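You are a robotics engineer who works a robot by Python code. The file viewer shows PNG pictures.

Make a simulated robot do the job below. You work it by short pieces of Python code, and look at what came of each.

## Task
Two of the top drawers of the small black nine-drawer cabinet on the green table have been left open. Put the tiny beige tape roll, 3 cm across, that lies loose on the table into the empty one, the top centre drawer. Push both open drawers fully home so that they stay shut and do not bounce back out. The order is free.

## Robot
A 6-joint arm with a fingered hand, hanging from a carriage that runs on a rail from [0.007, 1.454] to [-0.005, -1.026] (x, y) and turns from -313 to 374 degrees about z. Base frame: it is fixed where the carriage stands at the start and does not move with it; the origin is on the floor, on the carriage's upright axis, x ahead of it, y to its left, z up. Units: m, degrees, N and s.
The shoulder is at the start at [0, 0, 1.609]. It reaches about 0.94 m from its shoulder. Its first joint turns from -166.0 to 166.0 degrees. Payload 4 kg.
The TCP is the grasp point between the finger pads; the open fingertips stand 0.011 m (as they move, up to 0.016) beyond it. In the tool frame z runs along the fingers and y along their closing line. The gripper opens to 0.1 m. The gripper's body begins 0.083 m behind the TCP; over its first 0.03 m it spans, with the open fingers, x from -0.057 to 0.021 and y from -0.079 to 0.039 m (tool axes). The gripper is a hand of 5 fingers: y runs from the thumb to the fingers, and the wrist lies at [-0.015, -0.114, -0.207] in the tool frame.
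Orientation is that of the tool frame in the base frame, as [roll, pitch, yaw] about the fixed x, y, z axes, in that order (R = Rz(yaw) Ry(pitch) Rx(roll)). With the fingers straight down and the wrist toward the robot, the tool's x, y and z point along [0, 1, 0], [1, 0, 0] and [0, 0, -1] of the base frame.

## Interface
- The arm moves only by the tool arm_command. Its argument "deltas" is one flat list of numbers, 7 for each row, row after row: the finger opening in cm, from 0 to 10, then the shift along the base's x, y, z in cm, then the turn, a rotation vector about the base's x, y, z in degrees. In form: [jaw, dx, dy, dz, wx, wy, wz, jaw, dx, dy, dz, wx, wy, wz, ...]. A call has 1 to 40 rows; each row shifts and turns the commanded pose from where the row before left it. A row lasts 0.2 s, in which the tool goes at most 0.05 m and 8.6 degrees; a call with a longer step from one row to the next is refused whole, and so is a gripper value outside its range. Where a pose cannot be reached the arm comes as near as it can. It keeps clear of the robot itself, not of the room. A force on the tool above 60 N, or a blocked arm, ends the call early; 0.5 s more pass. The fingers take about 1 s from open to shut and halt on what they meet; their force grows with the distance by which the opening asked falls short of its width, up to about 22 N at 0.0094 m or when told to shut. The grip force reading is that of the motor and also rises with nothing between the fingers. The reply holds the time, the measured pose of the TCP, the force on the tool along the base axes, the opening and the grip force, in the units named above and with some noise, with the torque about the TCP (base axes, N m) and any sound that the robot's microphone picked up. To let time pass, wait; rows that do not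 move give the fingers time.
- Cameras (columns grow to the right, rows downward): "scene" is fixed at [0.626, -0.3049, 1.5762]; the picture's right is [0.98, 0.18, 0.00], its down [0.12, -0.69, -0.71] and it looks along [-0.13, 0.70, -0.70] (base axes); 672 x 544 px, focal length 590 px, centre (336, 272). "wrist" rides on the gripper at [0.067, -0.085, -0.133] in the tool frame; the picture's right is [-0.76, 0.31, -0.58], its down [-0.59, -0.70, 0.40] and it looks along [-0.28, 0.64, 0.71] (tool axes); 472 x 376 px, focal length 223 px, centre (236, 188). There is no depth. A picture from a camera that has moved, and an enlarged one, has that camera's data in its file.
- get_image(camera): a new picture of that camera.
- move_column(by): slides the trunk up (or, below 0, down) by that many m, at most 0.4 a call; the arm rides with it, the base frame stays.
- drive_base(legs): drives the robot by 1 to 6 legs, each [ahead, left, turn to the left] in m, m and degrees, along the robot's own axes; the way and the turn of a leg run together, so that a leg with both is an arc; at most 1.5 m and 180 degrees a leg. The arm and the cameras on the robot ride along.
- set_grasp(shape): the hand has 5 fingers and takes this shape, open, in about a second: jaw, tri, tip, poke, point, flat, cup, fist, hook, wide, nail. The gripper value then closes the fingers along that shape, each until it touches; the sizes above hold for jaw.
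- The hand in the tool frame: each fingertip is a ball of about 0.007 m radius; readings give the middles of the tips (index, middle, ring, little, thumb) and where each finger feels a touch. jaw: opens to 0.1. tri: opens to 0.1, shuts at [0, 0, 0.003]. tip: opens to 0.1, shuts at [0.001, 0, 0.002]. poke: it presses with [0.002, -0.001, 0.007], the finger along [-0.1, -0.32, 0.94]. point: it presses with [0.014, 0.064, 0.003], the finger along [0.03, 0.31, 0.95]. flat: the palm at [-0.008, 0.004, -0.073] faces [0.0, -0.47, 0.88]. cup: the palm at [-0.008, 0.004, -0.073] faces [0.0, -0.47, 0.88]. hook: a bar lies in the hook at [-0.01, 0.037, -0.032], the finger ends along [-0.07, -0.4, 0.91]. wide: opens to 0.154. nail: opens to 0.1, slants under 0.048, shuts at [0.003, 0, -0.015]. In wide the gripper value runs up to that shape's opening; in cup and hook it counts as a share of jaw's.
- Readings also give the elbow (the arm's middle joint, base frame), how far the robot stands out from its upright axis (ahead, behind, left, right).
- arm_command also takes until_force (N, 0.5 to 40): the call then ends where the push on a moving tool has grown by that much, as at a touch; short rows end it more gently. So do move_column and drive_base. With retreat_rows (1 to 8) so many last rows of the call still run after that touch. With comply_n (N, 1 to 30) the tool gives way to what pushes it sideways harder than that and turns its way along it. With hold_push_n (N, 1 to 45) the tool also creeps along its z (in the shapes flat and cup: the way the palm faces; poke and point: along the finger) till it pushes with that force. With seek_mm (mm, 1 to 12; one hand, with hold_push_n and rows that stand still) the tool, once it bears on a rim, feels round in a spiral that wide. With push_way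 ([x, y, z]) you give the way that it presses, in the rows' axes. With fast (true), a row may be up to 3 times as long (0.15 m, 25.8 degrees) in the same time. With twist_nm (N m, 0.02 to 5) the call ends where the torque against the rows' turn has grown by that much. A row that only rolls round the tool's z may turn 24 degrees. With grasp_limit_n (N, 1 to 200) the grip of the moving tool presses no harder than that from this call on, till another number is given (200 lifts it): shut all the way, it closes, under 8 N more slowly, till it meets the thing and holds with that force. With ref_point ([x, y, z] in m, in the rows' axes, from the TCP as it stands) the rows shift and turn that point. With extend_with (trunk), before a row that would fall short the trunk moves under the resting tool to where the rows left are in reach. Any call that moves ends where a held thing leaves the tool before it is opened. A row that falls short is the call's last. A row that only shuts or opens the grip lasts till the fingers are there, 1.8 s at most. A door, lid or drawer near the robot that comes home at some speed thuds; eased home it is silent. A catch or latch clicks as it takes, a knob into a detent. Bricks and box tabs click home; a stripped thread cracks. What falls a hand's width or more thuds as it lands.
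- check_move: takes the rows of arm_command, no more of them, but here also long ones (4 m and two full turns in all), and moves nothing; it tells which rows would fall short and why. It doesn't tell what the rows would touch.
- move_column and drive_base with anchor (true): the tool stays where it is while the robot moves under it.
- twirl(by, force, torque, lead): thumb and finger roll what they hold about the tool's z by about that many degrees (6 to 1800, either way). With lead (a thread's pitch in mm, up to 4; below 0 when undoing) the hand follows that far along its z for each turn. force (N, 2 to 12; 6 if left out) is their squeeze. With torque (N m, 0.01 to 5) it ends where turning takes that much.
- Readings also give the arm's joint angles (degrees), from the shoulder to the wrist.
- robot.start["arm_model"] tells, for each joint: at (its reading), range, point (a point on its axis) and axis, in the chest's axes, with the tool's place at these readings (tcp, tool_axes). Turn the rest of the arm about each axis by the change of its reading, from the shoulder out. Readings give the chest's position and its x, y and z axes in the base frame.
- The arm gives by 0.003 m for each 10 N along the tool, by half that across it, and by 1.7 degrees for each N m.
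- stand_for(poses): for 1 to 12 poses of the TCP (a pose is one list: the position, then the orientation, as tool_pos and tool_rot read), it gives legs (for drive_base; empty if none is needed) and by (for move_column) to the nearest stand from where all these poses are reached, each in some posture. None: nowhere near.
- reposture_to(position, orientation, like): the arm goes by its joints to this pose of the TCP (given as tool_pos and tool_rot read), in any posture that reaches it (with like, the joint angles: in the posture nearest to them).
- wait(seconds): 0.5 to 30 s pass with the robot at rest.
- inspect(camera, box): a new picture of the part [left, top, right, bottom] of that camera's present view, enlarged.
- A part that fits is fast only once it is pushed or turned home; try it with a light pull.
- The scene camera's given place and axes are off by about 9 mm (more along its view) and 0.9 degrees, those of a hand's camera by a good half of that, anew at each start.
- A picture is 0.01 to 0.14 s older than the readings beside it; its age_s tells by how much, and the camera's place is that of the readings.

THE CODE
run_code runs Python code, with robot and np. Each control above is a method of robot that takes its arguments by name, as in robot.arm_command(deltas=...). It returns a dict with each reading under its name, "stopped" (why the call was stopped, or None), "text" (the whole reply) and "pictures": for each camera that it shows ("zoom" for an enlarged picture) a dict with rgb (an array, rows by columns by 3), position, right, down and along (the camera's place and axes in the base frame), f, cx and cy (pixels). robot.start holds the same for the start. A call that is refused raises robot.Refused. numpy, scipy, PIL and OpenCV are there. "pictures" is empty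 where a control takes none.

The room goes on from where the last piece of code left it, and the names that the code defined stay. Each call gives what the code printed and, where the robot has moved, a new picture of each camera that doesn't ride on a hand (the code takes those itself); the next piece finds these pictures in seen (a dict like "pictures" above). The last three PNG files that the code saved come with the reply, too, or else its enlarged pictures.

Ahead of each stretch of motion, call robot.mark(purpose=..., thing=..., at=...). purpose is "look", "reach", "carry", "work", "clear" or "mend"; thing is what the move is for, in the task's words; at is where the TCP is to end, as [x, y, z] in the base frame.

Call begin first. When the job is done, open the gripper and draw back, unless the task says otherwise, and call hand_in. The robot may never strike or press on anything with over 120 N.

Request:
begin()

```text
The code runs in /workdir/runs/start0.
t: 0.0
tool_pos: [0.1301, 0.4617, 0.9867]
tool_rot: [-180.0, 0.0, 90.0]
contact_force: [0.3, -0.2, -0.4]
wrist_torque: [0.01, 0.04, -0.03]
finger_gap: 0.0997
grasp_force: 0.0
shape: jaw
fingertips: [[0.0062, 0.0548, -0.0001], [-0.0113, 0.0574, 0.0044], [-0.0287, 0.0571, -0.0004], [-0.0431, 0.053, -0.0214], [0.0, -0.058, 0.0031]]
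joint angles: [-97.9, 25.2, 0.0, 51.7, 80.6, -52.8, 21.7]
elbow: [-0.0283, 0.1906, 1.289]
trunk travel left (down, up): [-0.562, 0.038]
robot x, y, heading: [0.0008, 0.0004, -0.0]
stands out: [0.317, 0.107, 0.546, 0.094]
chest position: [0.0008, 0.0008, 1.6088]
chest axes: [[1.0, 0.0, 0.0], [0.0, 1.0, 0.0], [0.0, 0.0, 1.0]]
at 0 s; pictures: scene
```

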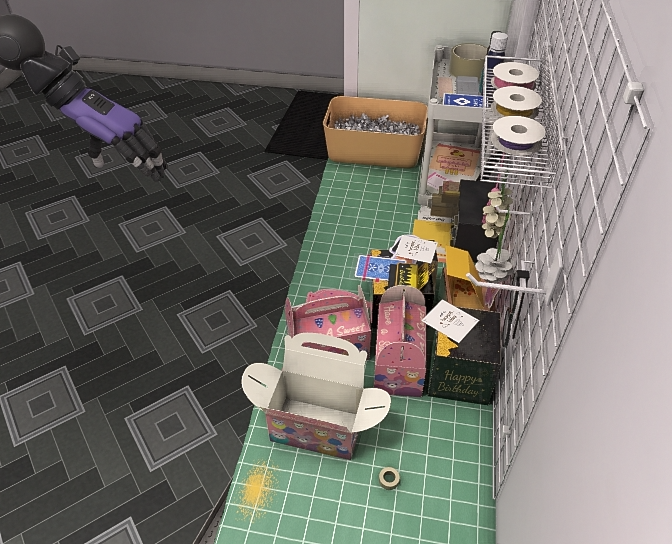

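```python
from PIL import Image
print(robot.start.keys())
print(robot.start['arm_model'])
p=robot.start['pictures']['scene']
print({k:v for k,v in p.items() if k!='rgb'})
r=robot.inspect(camera='scene',box=[390,150,530,290])
Image.fromarray(r['pictures']['zoom']['rgb']).save('a.png')
print(r['text'])
print({k:v for k,v in r['pictures']['zoom'].items() if k!='rgb'}, r['pictures']['zoom']['rgb'].shape)
r=robot.inspect(camera='scene',box=[335,430,445,520])
Image.fromarray(r['pictures']['zoom']['rgb']).save('b.png')
r=robot.get_image(camera='wrist')
Image.fromarray(r['pictures']['wrist']['rgb']).save('c.png')
print({k:v for k,v in r['pictures']['wrist'].items() if k!='rgb'})
```

```text
dict_keys(['stopped', 'text', 't', 'tool_pos', 'tool_rot', 'contact_force', 'wrist_torque', 'finger_gap', 'grasp_force', 'shape', 'fingertips', 'joint angles', 'elbow', 'trunk travel left (down, up)', 'robot x, y, heading', 'stands out', 'chest position', 'chest axes', 'pictures', 'arm_model'])
{'at': [-97.94, 25.24, 0.0, 51.73, 80.56, -52.83, 21.69], 'range': [[-164.0, 164.0], [-66.0, 124.0], [0.0, 0.0], [2.0, 147.0], [-84.0, 84.0], [-115.0, 115.0], [-172.0, 172.0]], 'point': [[0.0, 0.0, 0.1028], [0.0, 0.0, 0.0], [-0.0066, 0.047, -0.1007], [-0.0265, 0.1904, -0.3197], [-0.059, 0.423, -0.4125], [0.0156, 0.446, -0.4154], [0.0577, 0.446, -0.4713]], 'axis': [[0.0, 0.0, -1.0], [0.9904, 0.1381, 0.0], [0.0, 0.0, 0.0], [0.9904, 0.1381, 0.0], [0.0311, -0.2232, -0.9743], [0.2951, -0.9292, 0.2223], [0.6018, 0.0001, -0.7987]], 'slides': [False, False, False, False, False, False, False], 'tcp': [0.1298, 0.461, -0.6223], 'tool_axes': [[0.0, 1.0, 0.0001], [1.0, 0.0, -0.0001], [-0.0001, 0.0001, -1.0]]}
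{'position': array([ 0.626 , -0.3049,  1.5762]), 'right': array([0.9842, 0.1771, 0.    ]), 'down': array([ 0.1244, -0.6915, -0.7116]), 'along': array([-0.126 ,  0.7003, -0.7026]), 'f': 590.2, 'cx': 336.0, 'cy': 272.0, 'age_s': 0.035}
3.89 times; it has an f, cx and cy of its own
{'position': array([ 0.626 , -0.3049,  1.5762]), 'right': array([0.9842, 0.1771, 0.    ]), 'down': array([ 0.1244, -0.6915, -0.7116]), 'along': array([-0.126 ,  0.7003, -0.7026]), 'f': 2293.4, 'cx': -145.8, 'cy': 474.1, 'age_s': 0.035} (544, 672, 3)
{'position': array([0.0449, 0.5287, 1.1195]), 'right': array([ 0.3075, -0.7565,  0.5772]), 'down': array([-0.7036, -0.5892, -0.3972]), 'along': array([ 0.6406, -0.284 , -0.7134]), 'f': 222.8, 'cx': 236.0, 'cy': 188.0, 'age_s': 0.049}
at 0 s; pictures: a.png, b.png, c.png
```

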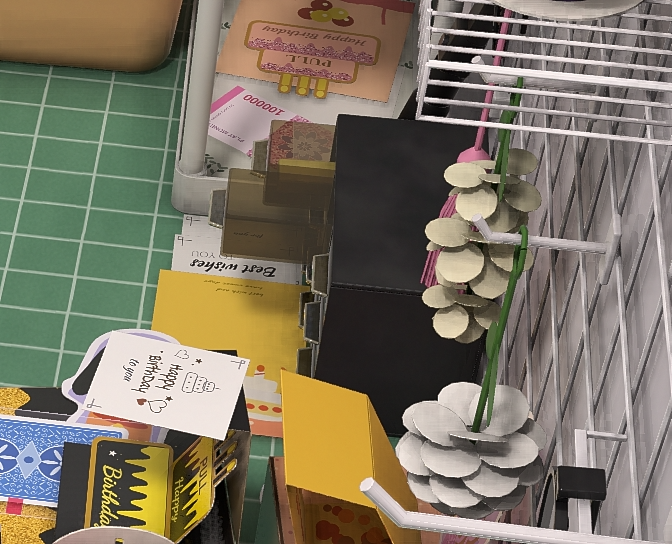

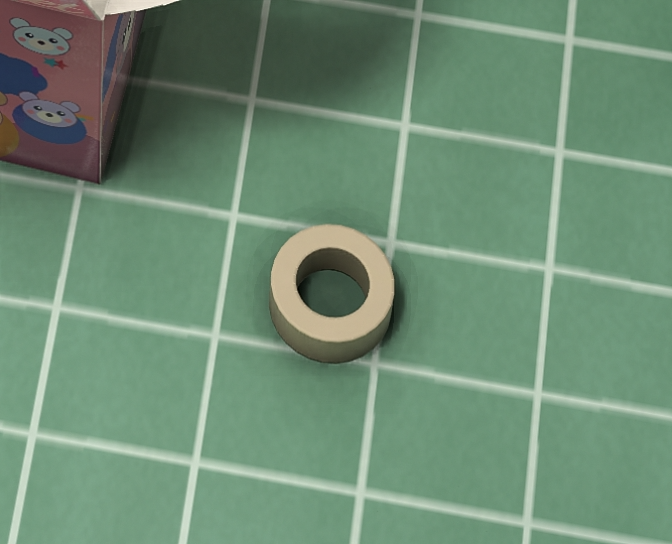

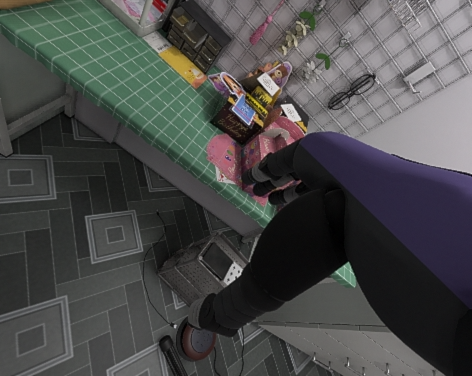

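```python
def Z(cam,box,name):
    r=robot.inspect(camera=cam,box=box)
    p=r['pictures']['zoom']
    Image.fromarray(p['rgb']).save(name)
    return p
def ray(p,u,v):
    d=p['along']+p['right']*(u-p['cx'])/p['f']+p['down']*(v-p['cy'])/p['f']
    return np.array(p['position']), d/np.linalg.norm(d)
def onz(p,u,v,z):
    o,d=ray(p,u,v); return o+d*(z-o[2])/d[2]
def proj(p,X):
    d=np.array(X)-p['position']
    return np.array([p['cx']+p['f']*(d@p['right'])/(d@p['along']),p['cy']+p['f']*(d@p['down'])/(d@p['along'])])
def tri(*rays):
    A=np.zeros((3,3));b=np.zeros(3)
    for o,d in rays:
        M=np.eye(3)-np.outer(d,d);A+=M;b+=M@o
    X=np.linalg.solve(A,b)
    return X,[float(np.linalg.norm(np.cross(X-o,d))) for o,d in rays]
S0=robot.start['pictures']['scene']
W0=r['pictures']['wrist']
zw1=Z('wrist',[145,0,245,90],'a.png')
zs1=Z('scene',[420,165,490,245],'b.png')
zw2=Z('wrist',[150,30,330,220],'c.png')
```

```text
at 0 s; pictures: a.png, b.png, c.png
```

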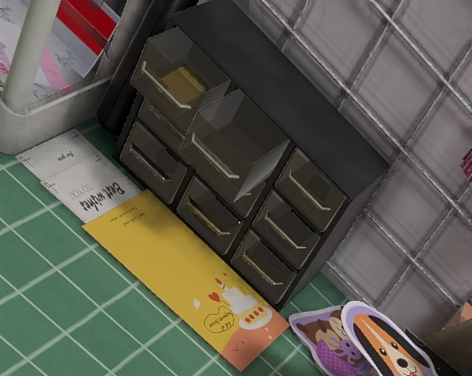

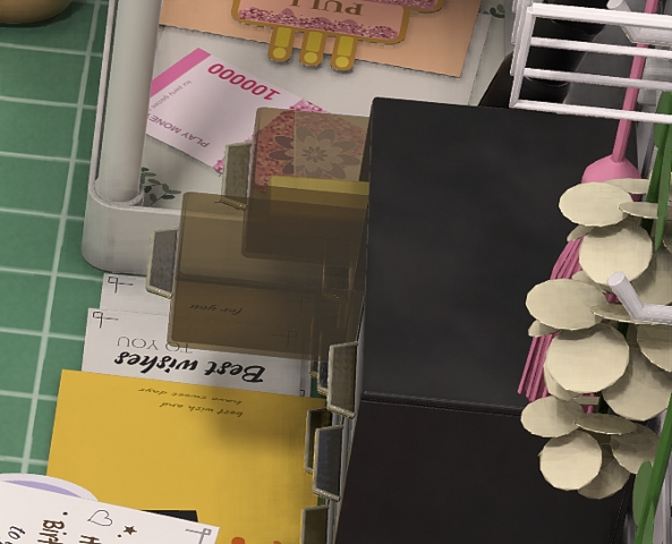

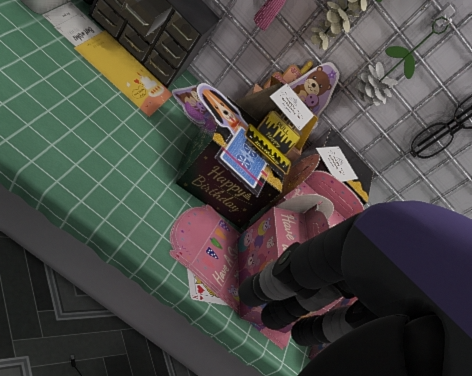

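```python
np.set_printoptions(precision=4,suppress=True)
for n,a,b in [('yellow',(62,370),(82,225)),('white',(88,309),(40,181)),('cab top +y',(373,98),(173,15)),('cab top -y',(360,393),(352,200)),
  ('ctr drawer front top +y',(183,194),(196,114)),('ctr drawer front top -y',(172,300),(252,164)),('left drw front top +y',(257,108),(147,39))]:
    print(n,tri(ray(zs1,*a),ray(zw1,*b)))
zw3=Z('wrist',[165,0,228,63],'a.png')
zs2=Z('scene',[425,180,470,230],'b.png')
zs3=Z('scene',[230,250,510,530],'c.png')
```

```text
yellow (array([0.616 , 0.7324, 0.7231]), [0.007384108940160933, 0.007384108940160529])
white (array([0.6221, 0.767 , 0.7224]), [0.00725793707322007, 0.0072579370732201096])
cab top +y (array([0.7027, 0.7592, 0.8228]), [0.008483379896878562, 0.008483379896878689])
cab top -y (array([0.7025, 0.615 , 0.8202]), [0.009197398556500367, 0.00919739855650037])
ctr drawer front top +y (array([0.6467, 0.7077, 0.816 ]), [0.008693355646441518, 0.00869335564644148])
ctr drawer front top -y (array([0.6479, 0.6651, 0.8133]), [0.00426047043098011, 0.00426047043098038])
left drw front top +y (array([0.6673, 0.7553, 0.8175]), [0.008264319215047073, 0.008264319215047191])
at 0 s; pictures: a.png, b.png, c.png
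```

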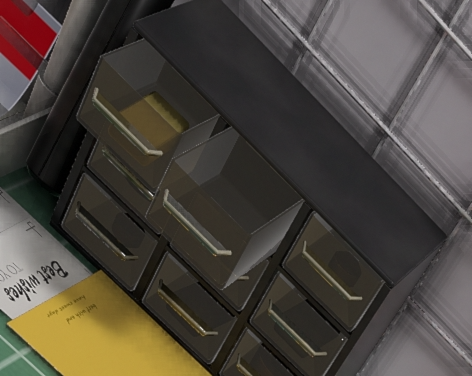

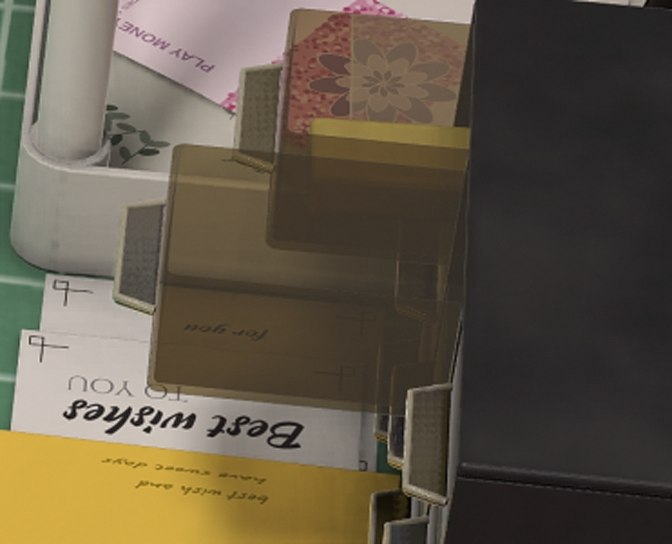

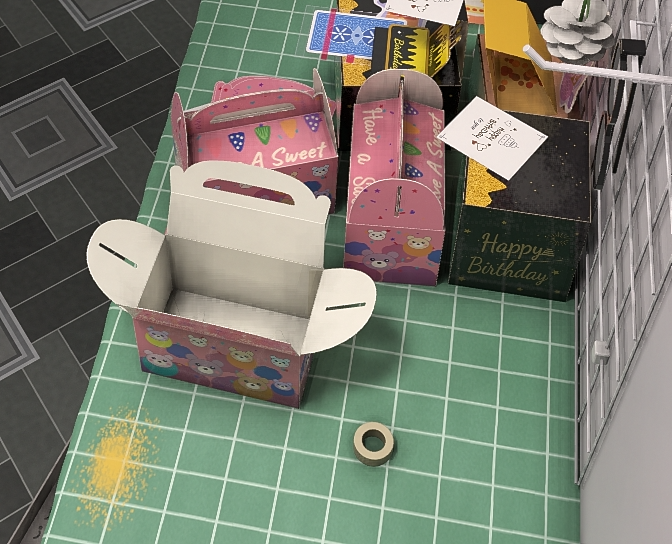

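```python
zt=Z('scene',[366,455,412,501],'a.png')
for z in (0.71,0.72,0.73,0.74):
    c=onz(S0,389,476.5,z+0.014)
    print(z,c, np.linalg.norm(onz(S0,379.0,476.5,z+0.014)-onz(S0,399.3,476.5,z+0.014)))
for n,(u,v) in dict(edge1=(220,544),edge2=(325,165),wall1=(495,544),wall2=(495,403),box1=(351,458),box2=(272,443),gb1=(430,394),gb2=(493,402),pk=(376,391),pk2=(423,394),rack=(421,207),basket=(418,167)).items():
    print(n,onz(S0,u,v,0.722))
zs4=Z('scene',[400,0,672,300],'b.png')
zw4=Z('wrist',[180,0,440,200],'c.png')
```

```text
0.71 [0.6309 0.123  0.724 ] 0.03088161874579452
0.72 [0.6309 0.118  0.734 ] 0.030519243496489257
0.73 [0.6308 0.113  0.744 ] 0.030156868247184134
0.74 [0.6308 0.108  0.754 ] 0.029794492997878765
edge1 [ 0.4087 -0.0174  0.722 ]
edge2 [0.3775 0.9198 0.722 ]
wall1 [0.7889 0.051  0.722 ]
wall2 [0.7915 0.2852 0.722 ]
box1 [0.5691 0.1438 0.722 ]
box2 [0.4411 0.147  0.722 ]
gb1 [0.6828 0.2838 0.722 ]
gb2 [0.7882 0.2866 0.722 ]
pk [0.5915 0.2735 0.722 ]
pk2 [0.671  0.2817 0.722 ]
rack [0.6288 0.7925 0.722 ]
basket [0.6091 0.9526 0.722 ]
at 0 s; pictures: a.png, b.png, c.png
```

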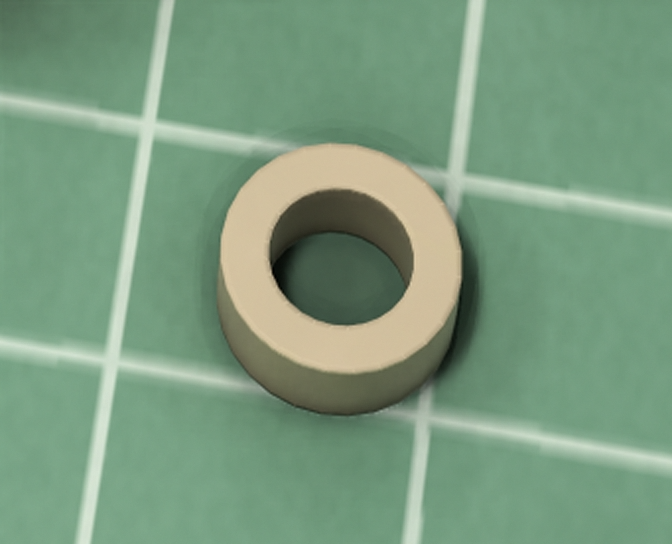

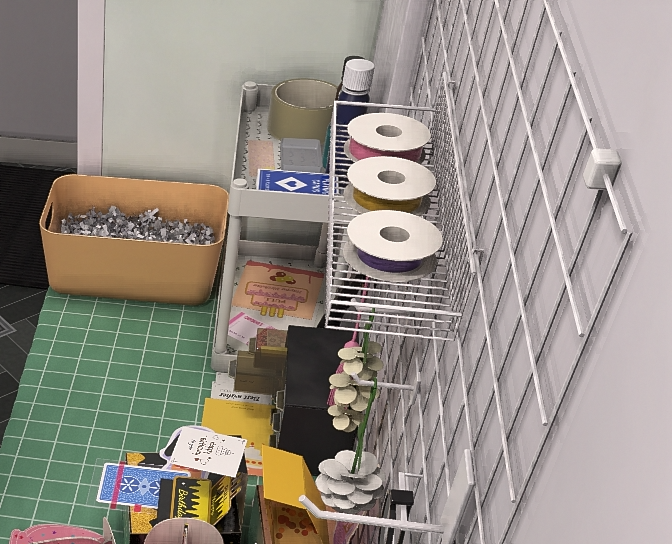

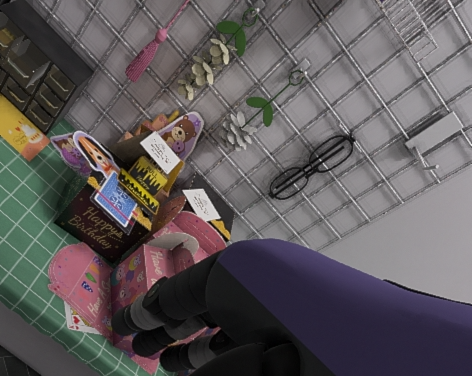

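```python
from scipy.spatial.transform import Rotation as Rot
from scipy.optimize import least_squares
for n,a,b in [('white flower',(zs4,348,478),(zw4,235,130)),('card on blackbox',(S0,452,320),(zw4,202,204)),('card2',(S0,416,249),(zw4,159,148)),('blue card',(S0,378,268),(zw4,115,200)),
   ('tassel knob',(zs1,605,175),(zw4,162,33)),('hook end',(zs4,303,499),(zw4,436,168)),('cream flower',(zs4,348,415),(zw4,187,88))]:
    print(n,tri(ray(*a),ray(*b)))
AM=robot.start['arm_model']
q0=np.array(AM['at']);PT=np.array(AM['point']);AX=np.array(AM['axis']);RG=np.array(AM['range'])
def fk(q):
    R=np.eye(3);t=np.zeros(3);pts=[]
    for i in range(7):
        pts.append(R@PT[i]+t)
        if i==2: continue
        Ri=Rot.from_rotvec(AX[i]/np.linalg.norm(AX[i])*np.radians(q[i]-q0[i])).as_matrix()
        t=t+R@(PT[i]-Ri@PT[i]); R=R@Ri
    return R@np.array(AM['tcp'])+t, R@np.array(AM['tool_axes']).T, np.array(pts)
def RPY(r): return Rot.from_euler('xyz',r,degrees=True).as_matrix()
idx=[0,1,3,4,5,6]
def ik(p,R,chest,qi):
    def f(x):
        q=np.zeros(7);q[idx]=x
        a,b,_=fk(q)
        return np.r_[a+chest-p,0.2*Rot.from_matrix(b@R.T).as_rotvec()]
    s=least_squares(f,np.clip(np.array(qi)[idx],RG[idx,0]+.1,RG[idx,1]-.1),bounds=(RG[idx,0],RG[idx,1]))
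    q=np.zeros(7);q[idx]=s.x
    return q,np.linalg.norm(s.fun)
Rd=RPY([180,0,90])
print(robot.stand_for(poses=[[0.631,0.117,0.732,180,0,90],[0.631,0.117,0.95,180,0,90]])['text'])
print(robot.stand_for(poses=[[0.631,0.117,0.732,180,0,90],[0.675,0.69,0.82,180,0,90]])['text'])
for cz in (1.35,1.3,1.25,1.2,1.15,1.1):
  for p,cy in (([0.631,0.117,0.732],0.0),([0.631,0.117,0.95],0),([0.675,0.69,0.82],0.57)):
    q,e=ik(np.array(p),Rd,np.array([0,cy,cz]),[0,40,0,50,0,-20,0])
    print(cz,p,q.round(0),round(e,4),(fk(q)[2][3]+[0,cy,cz]).round(2),(fk(q)[2][4]+[0,cy,cz]).round(2))
```

```text
white flower (array([0.7478, 0.392 , 0.9271]), [0.009232058840133877, 0.00923205884013377])
card on blackbox (array([0.6973, 0.3504, 0.8299]), [0.009192582056751717, 0.009192582056751969])
card2 (array([0.6265, 0.4701, 0.8727]), [0.005833103822546932, 0.00583310382254683])
blue card (array([0.5601, 0.4751, 0.8076]), [0.008161799673294385, 0.008161799673294444])
tassel knob (array([0.7499, 0.5643, 0.9409]), [0.009889598375276054, 0.009889598375276113])
hook end (array([0.6865, 0.1854, 1.0918]), [0.010883203765303995, 0.010883203765304076])
cream flower (array([0.7509, 0.4888, 0.9168]), [0.009964670042506913, 0.009964670042506698])
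legs: []
by: -0.5
legs: [[0.0018, 0.3699, 0.0]]
by: -0.5
1.35 [0.631, 0.117, 0.732] [-13.  30.   0.  48.  10. -41.   4.] 0.0 [0.21 0.05 1.05] [0.44 0.1  0.96]
1.35 [0.631, 0.117, 0.95] [-17.  33.   0.  83.  46. -76. -31.] 0.0 [0.22 0.07 1.06] [0.45 0.14 1.13]
1.35 [0.675, 0.69, 0.82] [-12.  35.   0.  54.  12. -52.   0.] 0.0 [0.24 0.62 1.07] [0.48 0.67 1.03]
1.3 [0.631, 0.117, 0.732] [-13.  27.   0.  61.  13. -51.   1.] 0.0 [0.2  0.05 0.99] [0.44 0.1  0.94]
1.3 [0.631, 0.117, 0.95] [-19.  41.   0.  81.  74. -78. -58.] 0.0 [0.26 0.09 1.04] [0.47 0.17 1.15]
1.3 [0.675, 0.69, 0.82] [-13.  35.   0.  63.  16. -61.  -4.] 0.0 [0.24 0.62 1.02] [0.48 0.68 1.02]
1.25 [0.631, 0.117, 0.732] [-14.  27.   0.  71.  16. -60.  -3.] 0.0 [0.19 0.05 0.93] [0.44 0.11 0.93]
1.25 [0.631, 0.117, 0.95] [ -5.  40.   0.  90. -44. -95.  48.] 0.0 [0.26 0.02 0.99] [0.48 0.04 1.12]
1.25 [0.675, 0.69, 0.82] [-14.  36.   0.  70.  23. -68. -10.] 0.0 [0.24 0.63 0.97] [0.49 0.69 1.01]
1.2 [0.631, 0.117, 0.732] [-15.  28.   0.  78.  24. -68. -10.] 0.0 [0.2  0.05 0.89] [0.44 0.11 0.92]
1.2 [0.631, 0.117, 0.95] [  -8.   42.    0.   94.  -25. -101.   31.] 0.0 [0.28 0.04 0.95] [0.47 0.06 1.11]
1.2 [0.675, 0.69, 0.82] [-15.  40.   0.  73.  36. -74. -22.] 0.0 [0.26 0.64 0.94] [0.49 0.7  1.  ]
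1.15 [0.631, 0.117, 0.732] [-16.  31.   0.  82.  38. -74. -24.] 0.0 [0.21 0.06 0.85] [0.45 0.13 0.91]
1.15 [0.631, 0.117, 0.95] [  -8.   47.    0.   95.  -19. -106.   25.] 0.0 [0.29 0.04 0.92] [0.48 0.07 1.1 ]
1.15 [0.675, 0.69, 0.82] [-17.  46.   0.  73.  57. -78. -42.] 0.0 [0.28 0.66 0.92] [0.51 0.73 1.01]
1.1 [0.631, 0.117, 0.732] [-19.  38.   0.  82.  64. -78. -48.] 0.0 [0.24 0.08 0.83] [0.47 0.16 0.92]
1.1 [0.631, 0.117, 0.95] [  -9.   53.    0.   94.  -15. -111.   21.] 0.0 [0.31 0.05 0.9 ] [0.48 0.08 1.09]
1.1 [0.675, 0.69, 0.82] [ -4.  49.   0.  78. -52. -91.  55.] 0.008 [0.3  0.59 0.88] [0.53 0.6  1.  ]
at 0 s; pictures: scene
```

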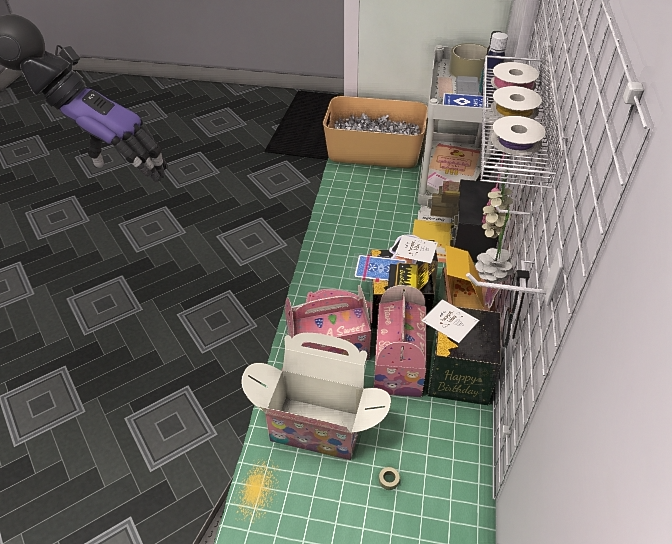

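```python
def ony(p,u,v,y):
    o,d=ray(p,u,v); return o+d*(y-o[1])/d[1]
def onx(p,u,v,x):
    o,d=ray(p,u,v); return o+d*(x-o[0])/d[0]
br=onz(zs3,300,406,0.722);bl=onz(zs3,143,372,0.722);print(br,bl)
tr=ony(zs3,302,354,br[1]);tl=ony(zs3,133,315,bl[1]);print(tr,tl)
h=tr[2]
brk=onz(zs3,325,268,h);print('back right',brk,onz(zs3,167,236,h))
ym=(brk[1]+tr[1])/2
print('flap tip',ony(zs3,376,290,ym),'left',ony(zs3,88,250,ym))
for y in (brk[1],brk[1]+.02,brk[1]+.04): print('handle',ony(zs3,250,163,y))
print('pink closed box top',ony(zs3,400,180,0.277), ony(zs3,400,70,0.40))
print('wire basket', [onx(zs4,*uv,0.79) for uv in ((447,337),(457,315),(445,110))])
z=Z('scene',[0,0,200,200],'a.png')
z=Z('scene',[235,325,415,505],'b.png')
```

```text
[0.5701 0.1423 0.722 ] [0.4384 0.1492 0.722 ]
[0.5701 0.1423 0.8022] [0.4373 0.1492 0.8076]
back right [0.5761 0.2216 0.8022] [0.4441 0.2295 0.8022]
flap tip [0.619  0.1819 0.8419] left [0.395  0.1819 0.8367]
handle [0.5164 0.2216 0.9212]
handle [0.5123 0.2416 0.8963]
handle [0.5081 0.2616 0.8714]
pink closed box top [0.6265 0.277  0.8572] [0.6146 0.4    0.8557]
wire basket [array([0.79  , 0.3729, 1.107 ]), array([0.79  , 0.3641, 1.1325]), array([0.79  , 0.6111, 1.1705])]
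at 0 s; pictures: a.png, b.png
```

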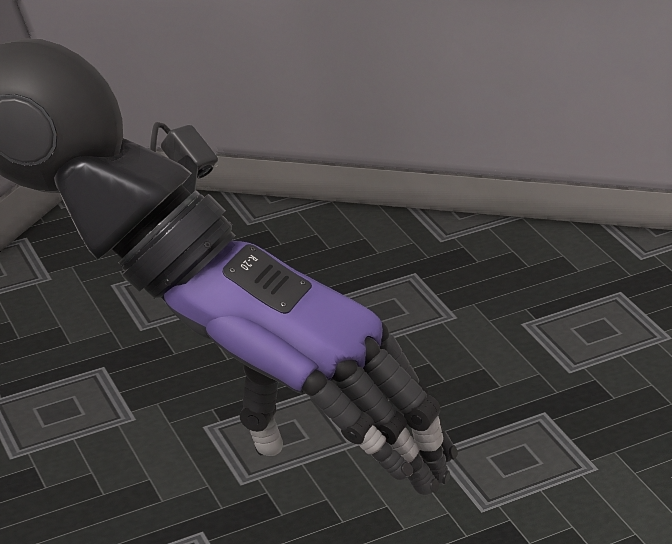

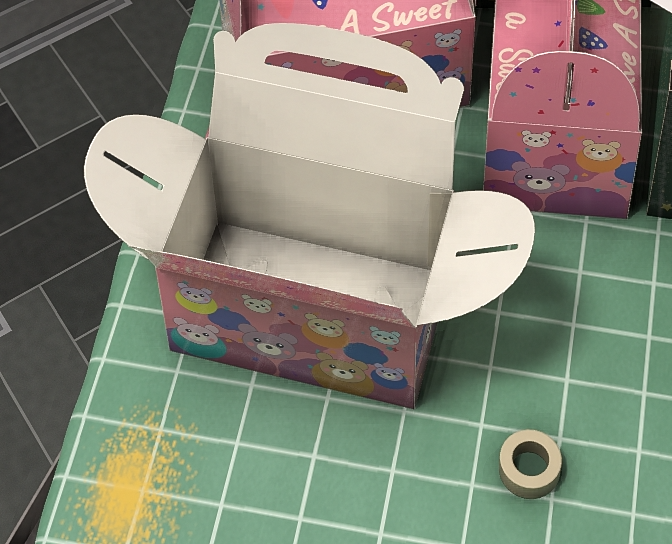

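```python
for yaw in (150,165,180):
 for cy in (0,-0.2):
  for cz in (1.42,1.36):
    out=[]
    qi=[0,40,0,50,0,-20,0]
    for p in ([0.631,0.117,0.732],[0.631,0.06,0.85],[0.58,0.06,0.97]):
        q,e=ik(np.array(p),RPY([180,0,yaw]),np.array([0,cy,cz]),qi); qi=q
        out.append((q.round(0).astype(int).tolist(),round(e,3)))
    print(yaw,cy,cz,out)
```

```text
150 0 1.42 [([0, 44, 0, 11, -28, -24, -40], np.float64(0.052)), ([10, 55, 0, 8, -44, -37, -34], np.float64(0.006)), ([13, 42, 0, 57, -84, -55, 14], np.float64(0.008))]
150 0 1.36 [([2, 49, 0, 10, -34, -30, -36], np.float64(0.025)), ([11, 50, 0, 30, -59, -48, -16], np.float64(0.0)), ([12, 55, 0, 39, -84, -55, 13], np.float64(0.044))]
150 -0.2 1.42 [([-20, 45, 0, 12, -16, -18, -27], np.float64(0.075)), ([-11, 54, 0, 10, -31, -32, -24], np.float64(0.011)), ([-9, 40, 0, 61, -65, -59, 16], np.float64(0.0))]
150 -0.2 1.36 [([-19, 49, 0, 12, -20, -24, -25], np.float64(0.044)), ([-10, 50, 0, 30, -41, -46, -11], np.float64(0.0)), ([-8, 45, 0, 64, -79, -61, 32], np.float64(0.0))]
165 0 1.42 [([1, 45, 0, 10, -32, -29, -51], np.float64(0.069)), ([10, 56, 0, 6, -47, -40, -45], np.float64(0.027)), ([13, 54, 0, 31, -84, -53, -6], np.float64(0.01))]
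165 0 1.36 [([3, 50, 0, 9, -38, -34, -47], np.float64(0.044)), ([11, 62, 0, 4, -54, -44, -39], np.float64(0.012)), ([13, 68, 0, 11, -84, -53, -9], np.float64(0.028))]
165 -0.2 1.42 [([-19, 46, 0, 12, -22, -21, -38], np.float64(0.089)), ([-10, 55, 0, 9, -36, -34, -34], np.float64(0.03)), ([-7, 48, 0, 44, -71, -54, 4], np.float64(0.0))]
165 -0.2 1.36 [([-17, 50, 0, 11, -27, -27, -36], np.float64(0.061)), ([-9, 61, 0, 7, -43, -39, -29], np.float64(0.013)), ([-7, 52, 0, 49, -83, -56, 19], np.float64(0.0))]
180 0 1.42 [([1, 46, 0, 10, -35, -34, -63], np.float64(0.085)), ([9, 57, 0, 5, -49, -45, -56], np.float64(0.046)), ([13, 65, 0, 7, -78, -53, -30], np.float64(0.0))]
180 0 1.36 [([3, 52, 0, 8, -41, -39, -58], np.float64(0.062)), ([10, 63, 0, 2, -57, -48, -50], np.float64(0.033)), ([13, 72, 0, 2, -84, -54, -24], np.float64(0.007))]
180 -0.2 1.42 [([-18, 47, 0, 11, -26, -25, -50], np.float64(0.105)), ([-10, 56, 0, 8, -41, -37, -45], np.float64(0.05)), ([-7, 61, 0, 16, -67, -50, -20], np.float64(0.0))]
180 -0.2 1.36 [([-16, 51, 0, 10, -31, -30, -47], np.float64(0.079)), ([-9, 62, 0, 6, -47, -42, -40], np.float64(0.035)), ([-7, 63, 0, 25, -81, -53, -3], np.float64(0.0))]
at 0 s; pictures: none, as the robot has not moved
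```

```python
def Rtool(yaw,lean=0,pitch=0):
    # lean about the closing line (positive: hand leans to the little finger side), pitch about tool x
    return RPY([180,0,yaw])@Rot.from_euler('y',lean,degrees=True).as_matrix()@Rot.from_euler('x',pitch,degrees=True).as_matrix()
CAM=np.array([0.067,-0.085,-0.133]);WR=np.array([-0.015,-0.114,-0.207])
P=np.array([0.631,0.117,0.732])
for yaw in (130,145,160):
  for lean in (0,15,25):
    R=Rtool(yaw,lean)
    print('yaw',yaw,'lean',lean,'cam',(P+R@CAM).round(3),'wrist',(P+R@WR).round(3))
    for cy,cz in ((0,1.28),(-0.15,1.28),(-0.15,1.2),(0,1.2)):
        q,e=ik(P,R,np.array([0,cy,cz]),[0,40,0,50,-30,-40,0])
        q2,e2=ik(P+[-.02,-0.04,0.12],R,np.array([0,cy,cz]),q)
        print('   ',cy,cz,q.round(0).astype(int).tolist(),round(e,3),q2.round(0).astype(int).tolist(),round(e2,3))
```

```text
yaw 130 lean 0 cam [0.523 0.114 0.865] wrist [0.553 0.032 0.939]
    0 1.28 [2, 35, 0, 51, -38, -50, -4] 0.0 [9, 38, 0, 70, -74, -62, 30] 0.0
    -0.15 1.28 [-15, 40, 0, 42, -21, -46, -5] 0.0 [-9, 37, 0, 71, -51, -66, 23] 0.0
    -0.15 1.2 [-14, 39, 0, 59, -31, -60, 6] 0.0 [-7, 46, 0, 72, -77, -70, 49] 0.0
    0 1.2 [3, 37, 0, 63, -54, -59, 13] 0.0 [9, 43, 0, 74, -84, -63, 43] 0.023
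yaw 130 lean 15 cam [0.546 0.086 0.878] wrist [ 0.587 -0.008  0.928]
    0 1.28 [6, 55, 0, 8, -44, -35, -6] 0.001 [13, 47, 0, 49, -80, -52, 34] 0.0
    -0.15 1.28 [-10, 55, 0, 10, -33, -31, 1] 0.006 [-3, 45, 0, 54, -66, -55, 36] 0.0
    -0.15 1.2 [-8, 48, 0, 39, -48, -49, 21] 0.0 [-2, 51, 0, 58, -82, -58, 55] 0.0
    0 1.2 [8, 48, 0, 39, -64, -49, 20] 0.0 [12, 60, 0, 37, -84, -52, 39] 0.028
yaw 130 lean 25 cam [0.563 0.066 0.881] wrist [ 0.609 -0.034  0.913]
    0 1.28 [8, 55, 0, 7, -49, -33, 1] 0.023 [15, 55, 0, 28, -77, -45, 29] 0.0
    -0.15 1.28 [-7, 54, 0, 10, -39, -29, 8] 0.024 [0, 51, 0, 39, -68, -46, 37] 0.0
    -0.15 1.2 [-6, 62, 0, 7, -48, -34, 14] 0.003 [0, 55, 0, 47, -82, -49, 55] 0.0
    0 1.2 [9, 63, 0, 5, -58, -38, 8] 0.004 [15, 66, 0, 20, -84, -46, 36] 0.014
yaw 145 lean 0 cam [0.527 0.086 0.865] wrist [0.578 0.015 0.939]
    0 1.28 [4, 45, 0, 32, -47, -45, -16] 0.0 [11, 45, 0, 56, -81, -56, 19] 0.0
    -0.15 1.28 [-12, 51, 0, 21, -32, -38, -16] 0.0 [-6, 43, 0, 59, -65, -60, 18] 0.0
    -0.15 1.2 [-11, 46, 0, 45, -46, -54, 2] 0.0 [-5, 51, 0, 61, -83, -62, 39] 0.0
    0 1.2 [5, 45, 0, 48, -64, -54, 4] 0.0 [10, 55, 0, 48, -84, -57, 24] 0.035
yaw 145 lean 15 cam [0.557 0.065 0.878] wrist [ 0.621 -0.015  0.928]
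    0 1.28 [6, 57, 0, 7, -48, -38, -16] 0.025 [13, 60, 0, 22, -76, -49, 11] 0.0
    -0.15 1.28 [-9, 56, 0, 9, -39, -33, -8] 0.029 [-2, 56, 0, 31, -68, -49, 19] 0.0
    -0.15 1.2 [-7, 64, 0, 7, -47, -39, -2] 0.008 [-2, 60, 0, 38, -82, -52, 37] 0.0
    0 1.2 [7, 65, 0, 3, -57, -42, -8] 0.007 [13, 69, 0, 16, -84, -50, 19] 0.01
yaw 145 lean 25 cam [0.579 0.05  0.881] wrist [ 0.648 -0.034  0.913]
    0 1.28 [7, 57, 0, 6, -52, -37, -9] 0.048 [13, 67, 0, 2, -70, -44, 4] 0.018
    -0.15 1.28 [-7, 56, 0, 9, -44, -32, -2] 0.05 [-1, 67, 0, 3, -62, -40, 9] 0.011
    -0.15 1.2 [-5, 63, 0, 6, -52, -37, 5] 0.03 [0, 74, 0, 2, -70, -43, 19] 0.001
    0 1.2 [9, 64, 0, 3, -61, -41, -1] 0.031 [14, 74, 0, 2, -80, -46, 15] 0.009
yaw 160 lean 0 cam [0.539 0.06  0.865] wrist [0.606 0.005 0.939]
    0 1.28 [5, 57, 0, 7, -47, -39, -36] 0.011 [11, 54, 0, 37, -83, -53, 2] 0.0
    -0.15 1.28 [-11, 57, 0, 9, -36, -35, -29] 0.018 [-4, 52, 0, 42, -70, -54, 5] 0.0
    -0.15 1.2 [-9, 59, 0, 19, -49, -46, -16] 0.0 [-4, 58, 0, 44, -84, -56, 22] 0.003
    0 1.2 [6, 56, 0, 24, -65, -50, -15] 0.0 [11, 70, 0, 17, -84, -53, 1] 0.023
yaw 160 lean 15 cam [0.573 0.047 0.878] wrist [ 0.656 -0.013  0.928]
    0 1.28 [5, 58, 0, 5, -50, -42, -26] 0.047 [11, 69, 0, 2, -70, -49, -12] 0.018
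    -0.15 1.28 [-9, 57, 0, 8, -43, -36, -19] 0.052 [-3, 69, 0, 2, -61, -45, -7] 0.014
    -0.15 1.2 [-7, 65, 0, 5, -51, -41, -11] 0.033 [-2, 76, 0, 2, -71, -48, 4] 0.006
    0 1.2 [7, 66, 0, 2, -60, -46, -18] 0.031 [12, 76, 0, 2, -81, -51, 1] 0.011
yaw 160 lean 25 cam [0.598 0.039 0.881] wrist [ 0.687 -0.025  0.913]
    0 1.28 [6, 59, 0, 4, -53, -42, -20] 0.072 [12, 69, 0, 2, -73, -49, -4] 0.043
    -0.15 1.28 [-7, 58, 0, 7, -47, -36, -12] 0.075 [-2, 68, 0, 2, -65, -44, 0] 0.038
    -0.15 1.2 [-6, 65, 0, 5, -55, -40, -4] 0.056 [-1, 75, 0, 2, -74, -46, 11] 0.03
    0 1.2 [7, 66, 0, 2, -63, -46, -10] 0.056 [12, 75, 0, 2, -84, -50, 8] 0.036
at 0 s; pictures: none, as the robot has not moved
```

```python
from scipy.spatial.transform import Slerp
last=robot.start
def pose(r=None):
    r=r or last
    return np.array(r['tool_pos'],float),RPY(r['tool_rot'])
def rows_from(poses,jaws,p0,R0):
    out=[]
    for (p,R),j in zip(poses,jaws):
        out+= [float(j)]+list((p-p0)*100)+list(Rot.from_matrix(R@R0.T).as_rotvec(degrees=True))
        p0,R0=p,R
    return [float(x) for x in out]
def ease(n,a=0.25):
    t=(np.arange(n)+.5)/n; v=np.minimum(1,np.minimum(t,1-t)/a)**.8
    return np.cumsum(v)/v.sum()
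def show(r):
    global last
    last=r
    print({k:r.get(k) for k in ('t','stopped','tool_pos','tool_rot','contact_force','finger_gap','grasp_force','joint angles')})
chest=np.array(last['chest position'])
pA=np.array([0.59,0.06,1.235]);RA=Rtool(140)
qA,e=ik(pA,RA,chest,[10,45,0,56,-75,-56,19]);print(qA.round(1),e)
p0,R0=pose()
poses=[]
for s in ease(22):
    q=q0+(qA-q0)*s
    a,b,pts=fk(q);poses.append((a+chest,b))
    print((a+chest).round(3),Rot.from_matrix(b).as_euler('xyz',degrees=True).round(0))
```

```text
[ 11.6  40.2   0.   72.8 -84.  -57.9  31.2] 0.03597140630922767
[0.136 0.466 0.987] [-180.   -0.   90.]
[0.148 0.477 0.989] [-179.   -1.   91.]
[0.168 0.491 0.993] [-178.   -2.   93.]
[0.195 0.508 0.999] [-176.   -4.   94.]
[0.229 0.525 1.008] [-175.   -6.   96.]
[0.271 0.539 1.021] [-174.   -9.   99.]
[0.315 0.546 1.037] [-174.  -11.  102.]
[0.359 0.545 1.055] [-175.  -13.  104.]
[0.402 0.538 1.074] [-176.  -15.  107.]
[0.444 0.522 1.093] [-178.  -16.  111.]
[0.483 0.499 1.113] [-180.  -16.  114.]
[0.519 0.469 1.132] [178. -16. 117.]
[0.55  0.432 1.15 ] [177. -15. 120.]
[0.576 0.39  1.166] [175. -14. 123.]
[0.597 0.341 1.18 ] [174. -11. 126.]
[0.612 0.288 1.192] [173.  -9. 129.]
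[0.621 0.23  1.202] [173.  -5. 131.]
[0.623 0.178 1.208] [174.  -3. 133.]
[0.621 0.134 1.212] [174.  -0. 134.]
[0.617 0.099 1.214] [175.   2. 136.]
[0.613 0.076 1.216] [176.   3. 136.]
[0.611 0.066 1.216] [176.   4. 137.]
at 0 s; pictures: none, as the robot has not moved
```

```python
def line(p0,R0,p1,R1,n,via=None,a=0.25):
    sl=Slerp([0,1],Rot.from_matrix([R0,R1]))
    out=[]
    for s in np.clip(ease(n,a),0,1):
        p=p0+(p1-p0)*s if via is None else (1-s)**2*p0+2*s*(1-s)*np.array(via)+s*s*p1
        out.append((p,sl(s).as_matrix()))
    return out
def simq(poses,chest,q):
    for p,R in poses:
        q,e=ik(p,R,chest,q);print(p.round(3),q.round(0),round(e,3))
    return q
pA=np.array([0.57,0.04,1.23]);RA=Rtool(118)
poses=line(p0,R0,pA,RA,22,via=[0.45,0.36,1.08])
simq(poses,chest,q0)
rows=rows_from(poses,np.linspace(10,5.5,22),p0,R0)
print(robot.check_move(deltas=rows)['text'])
```

```text
[0.136 0.46  0.988] [-97.  25.   0.  53.  81. -53.  20.] 0.0
[0.149 0.456 0.992] [-96.  23.   0.  56.  81. -53.  17.] 0.0
[0.168 0.449 0.998] [-93.  22.   0.  61.  81. -53.  13.] 0.0
[0.193 0.439 1.006] [-90.  20.   0.  66.  81. -53.   8.] 0.0
[0.222 0.426 1.016] [-86.  17.   0.  71.  80. -53.   2.] 0.0
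[0.255 0.41  1.028] [-80.  15.   0.  77.  78. -54.  -4.] 0.0
[0.287 0.392 1.041] [-75.  13.   0.  83.  75. -55. -10.] 0.0
[0.317 0.372 1.053] [-70.  12.   0.  87.  73. -57. -15.] 0.0
[0.346 0.352 1.067] [-64.  11.   0.  91.  69. -59. -19.] 0.0
[0.374 0.329 1.08 ] [-58.  10.   0.  95.  65. -62. -23.] 0.0
[0.4   0.305 1.094] [-52.  10.   0.  98.  60. -65. -26.] 0.0
[0.425 0.28  1.109] [-46.  10.   0. 100.  54. -68. -28.] 0.0
[0.449 0.253 1.123] [-39.  10.   0. 103.  46. -72. -27.] 0.0
[0.471 0.225 1.138] [-31.  10.   0. 105.  31. -76. -21.] 0.0
[0.492 0.195 1.154] [-19.  10.   0. 106.  -5. -79.   4.] 0.0
[0.511 0.164 1.17 ] [ -6.  17.   0. 102. -58. -78.  44.] 0.0
[0.529 0.131 1.186] [  1.  24.   0.  98. -81. -75.  60.] 0.0
[0.544 0.102 1.2  ] [  5.  27.   0.  96. -84. -73.  59.] 0.006
[0.555 0.078 1.212] [  8.  28.   0.  94. -84. -70.  56.] 0.013
[0.563 0.058 1.221] [ 10.  30.   0.  93. -84. -69.  54.] 0.018
[0.568 0.045 1.227] [ 12.  31.   0.  92. -84. -68.  52.] 0.021
[0.57 0.04 1.23] [ 12.  31.   0.  92. -84. -67.  52.] 0.023
would fall short: row 18, 19, 20, 21 (row 18: joint 4 at its end (1 is at the shoulder); short by 0.024 m and 1.0 degrees; no clear posture reaches the last pose from here; it does with the tool turned by [7.0, -13.0, 0.0] degrees about the base axes; with extend_with the robot looks for a place from which the rows are in reach)
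fingertips at the last pose, as now bent (base frame): [[0.616, 0.07, 1.23], [0.625, 0.056, 1.226], [0.633, 0.041, 1.23], [0.637, 0.026, 1.251], [0.519, 0.012, 1.227]]
at 0 s; pictures: scene
```

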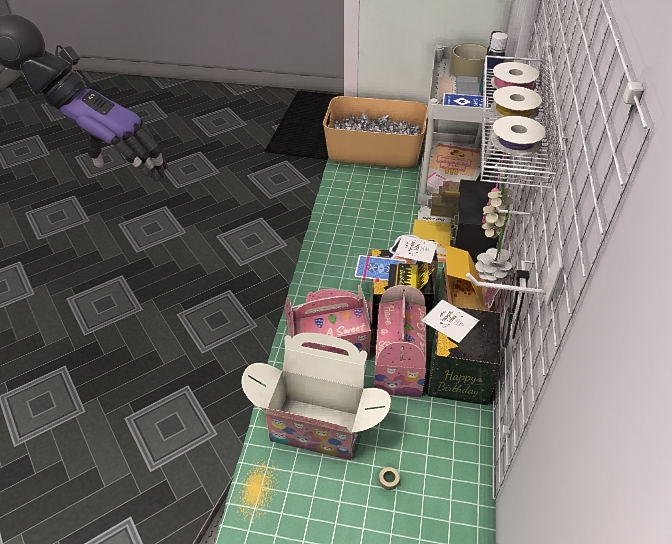

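```python
pA=np.array([0.615,0.08,1.11]);RA=Rtool(145)
poses=line(p0,R0,pA,RA,22,via=[0.42,0.30,1.08])
simq(poses,chest,q0)
rows=rows_from(poses,np.linspace(10,5.5,22),p0,R0)
print(robot.check_move(deltas=rows)['text'])
```

```text
[0.135 0.459 0.988] [-97.  24.   0.  54.  81. -53.  20.] 0.0
[0.147 0.452 0.992] [-96.  22.   0.  58.  81. -53.  16.] 0.0
[0.165 0.442 0.998] [-94.  20.   0.  64.  82. -53.  11.] 0.0
[0.188 0.429 1.005] [-90.  16.   0.  70.  81. -53.   5.] 0.0
[0.215 0.412 1.013] [-86.  13.   0.  77.  78. -53.  -1.] 0.0
[0.247 0.392 1.023] [-80.   9.   0.  84.  74. -54.  -6.] 0.0
[0.278 0.371 1.032] [-74.   6.   0.  90.  67. -56. -10.] 0.0
[0.309 0.35  1.041] [-66.   4.   0.  94.  59. -58. -12.] 0.0
[0.338 0.329 1.049] [-58.   2.   0.  98.  48. -61. -13.] 0.0
[0.368 0.307 1.057] [-49.   1.   0. 100.  34. -63. -11.] 0.0
[0.396 0.285 1.064] [-40.   1.   0. 101.  17. -65.  -6.] 0.0
[0.424 0.263 1.071] [-29.   3.   0. 100.  -2. -66.   1.] 0.0
[0.451 0.24  1.078] [-20.   6.   0.  98. -21. -66.   8.] 0.0
[0.478 0.217 1.084] [-12.  10.   0.  94. -37. -65.  14.] 0.0
[0.504 0.193 1.089] [ -6.  15.   0.  89. -49. -64.  17.] 0.0
[0.529 0.169 1.095] [ -2.  20.   0.  82. -57. -61.  18.] 0.0
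[0.554 0.145 1.1  ] [  2.  26.   0.  75. -62. -59.  16.] 0.0
[0.575 0.124 1.103] [  5.  30.   0.  67. -64. -57.  12.] 0.0
[0.591 0.106 1.106] [  7.  35.   0.  61. -65. -55.   8.] 0.0
[0.604 0.093 1.108] [  8.  38.   0.  55. -65. -54.   4.] 0.0
[0.612 0.084 1.109] [  9.  40.   0.  50. -65. -53.   1.] 0.0
[0.615 0.08  1.11 ] [ 10.  41.   0.  48. -64. -53.  -0.] 0.0
every row is in reach
fingertips at the last pose, as now bent (base frame): [[0.641, 0.128, 1.11], [0.656, 0.12, 1.106], [0.67, 0.11, 1.11], [0.68, 0.098, 1.131], [0.581, 0.032, 1.107]]
at 0 s; pictures: scene
```

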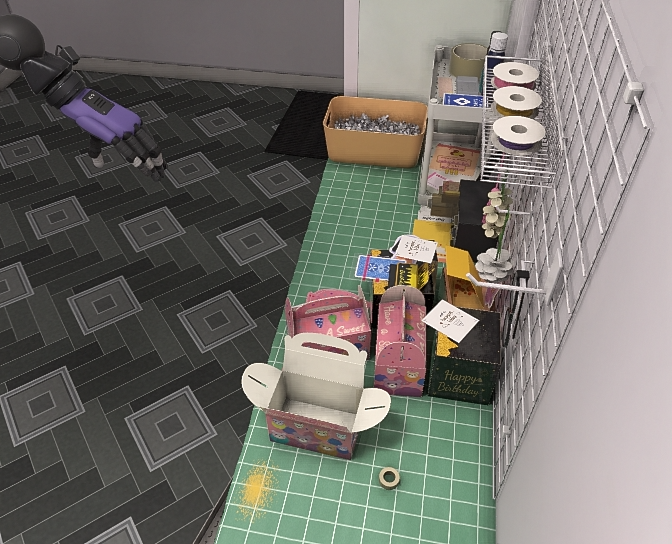

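```python
robot.mark(purpose='reach',thing='tiny beige tape roll',at=[0.631,0.117,0.733])
r=robot.set_grasp(shape='tip');show(r);print(r['fingertips'])
r=robot.arm_command(deltas=rows);show(r);print(r['fingertips'],r['chest position'])
W1=robot.get_image(camera='wrist')['pictures']['wrist'];st1=r
Image.fromarray(W1['rgb']).resize((944,752),Image.LANCZOS).save('a.png')
print(proj(W1,[0.631,0.117,0.735]))
```

```text
{'t': 0.9, 'stopped': None, 'tool_pos': [0.1301, 0.4617, 0.9867], 'tool_rot': [-180.0, 0.0, 90.0], 'contact_force': [0.0, 0.9, -0.2], 'finger_gap': 0.0996, 'grasp_force': 0.0, 'joint angles': [-97.9, 25.3, 0.0, 51.7, 80.6, -52.8, 21.7]}
[[0.001, 0.055, -0.0005], [-0.0087, -0.0114, -0.0297], [-0.0241, -0.0155, -0.0354], [-0.0349, -0.0138, -0.041], [0.0, -0.058, 0.0031]]
{'t': 5.8, 'stopped': None, 'tool_pos': [0.6157, 0.0811, 1.1096], 'tool_rot': [-179.9, -0.1, 144.7], 'contact_force': [0.2, -0.4, 0.0], 'finger_gap': 0.058, 'grasp_force': 0.1, 'joint angles': [9.3, 41.4, 0.0, 48.4, -64.0, -53.1, -0.2]}
[[-0.0003, 0.0342, 0.0044], [-0.0084, -0.0117, -0.0313], [-0.0226, -0.0169, -0.041], [-0.0332, -0.0151, -0.0487], [-0.0004, -0.0359, 0.0028]] [0.0009, 0.0008, 1.6088]
[134.8953 260.4579]
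at 6 s; pictures: scene, a.png
```

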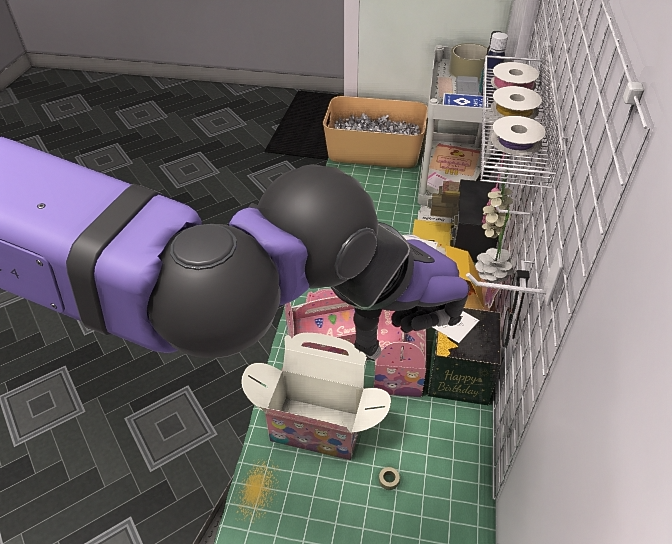

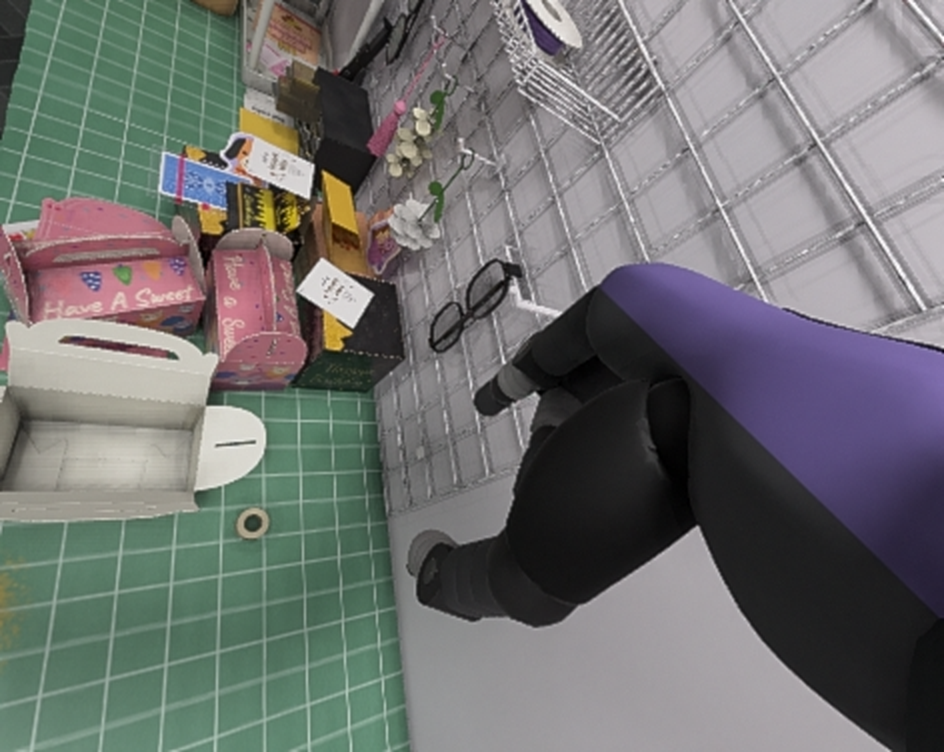

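```python
S1=seen['scene']
# plane of the front flap (edge-on in the scene picture)
o,d1=ray(zs3,133,313);_,d2=ray(zs3,303,353);nrm=np.cross(d1,d2)
for uv in ((0,260.5),(40,260),(80,257.5),(98,255)):
    o2,d=ray(W1,*uv);print(uv,o2+d*((o-o2)@nrm)/(d@nrm))
print('flap tip',tri(ray(zs3,376,290),ray(W1,133,220)))
print('roll',tri(ray(zt,341,257),ray(W1,126.4,261.8)))
w1a=Z('wrist',[103,243,150,281],'a.png')
w1b=Z('wrist',[110,20,200,100],'b.png')
s1a=Z('scene',[340,270,480,380],'c.png')
```

```text
(0, 260.5) [0.4536 0.117  0.8644]
(40, 260) [0.4892 0.1132 0.866 ]
(80, 257.5) [0.5307 0.1125 0.8614]
(98, 255) [0.5526 0.1149 0.8541]
flap tip (array([0.6122, 0.1774, 0.8389]), [0.008750113457800938, 0.008750113457800959])
roll (array([0.6254, 0.1222, 0.7168]), [0.007308751781575452, 0.007308751781575353])
at 6 s; pictures: a.png, b.png, c.png
```

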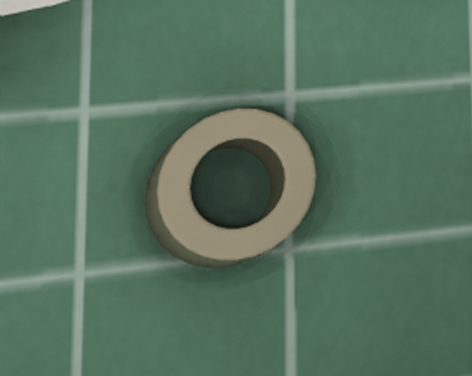

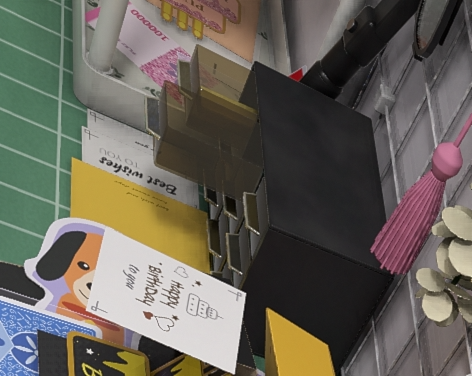

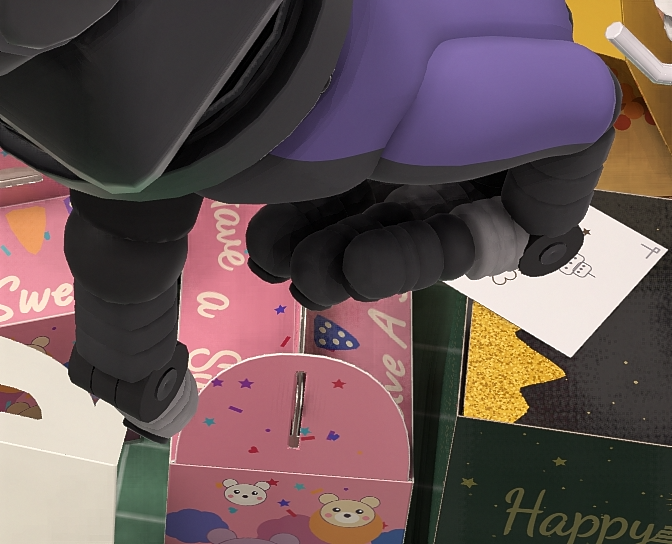

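```python
r=robot.move_column(by=-0.22);show(r);print(r['chest position'])
W2=robot.get_image(camera='wrist')['pictures']['wrist'];st2=r
Image.fromarray(W2['rgb']).resize((944,752),Image.LANCZOS).save('a.png')
print(proj(W2,[0.631,0.117,0.735]))
```

```text
{'t': 9.2, 'stopped': None, 'tool_pos': [0.6142, 0.0801, 0.8918], 'tool_rot': [-179.9, -0.1, 144.7], 'contact_force': [-0.6, 0.4, -0.3], 'finger_gap': 0.058, 'grasp_force': 0.1, 'joint angles': [9.4, 41.2, 0.0, 48.6, -64.1, -53.1, -0.2]}
[-0.0002, -0.0002, 1.389]
[176.7539 233.7841]
at 9 s; pictures: scene, a.png
```

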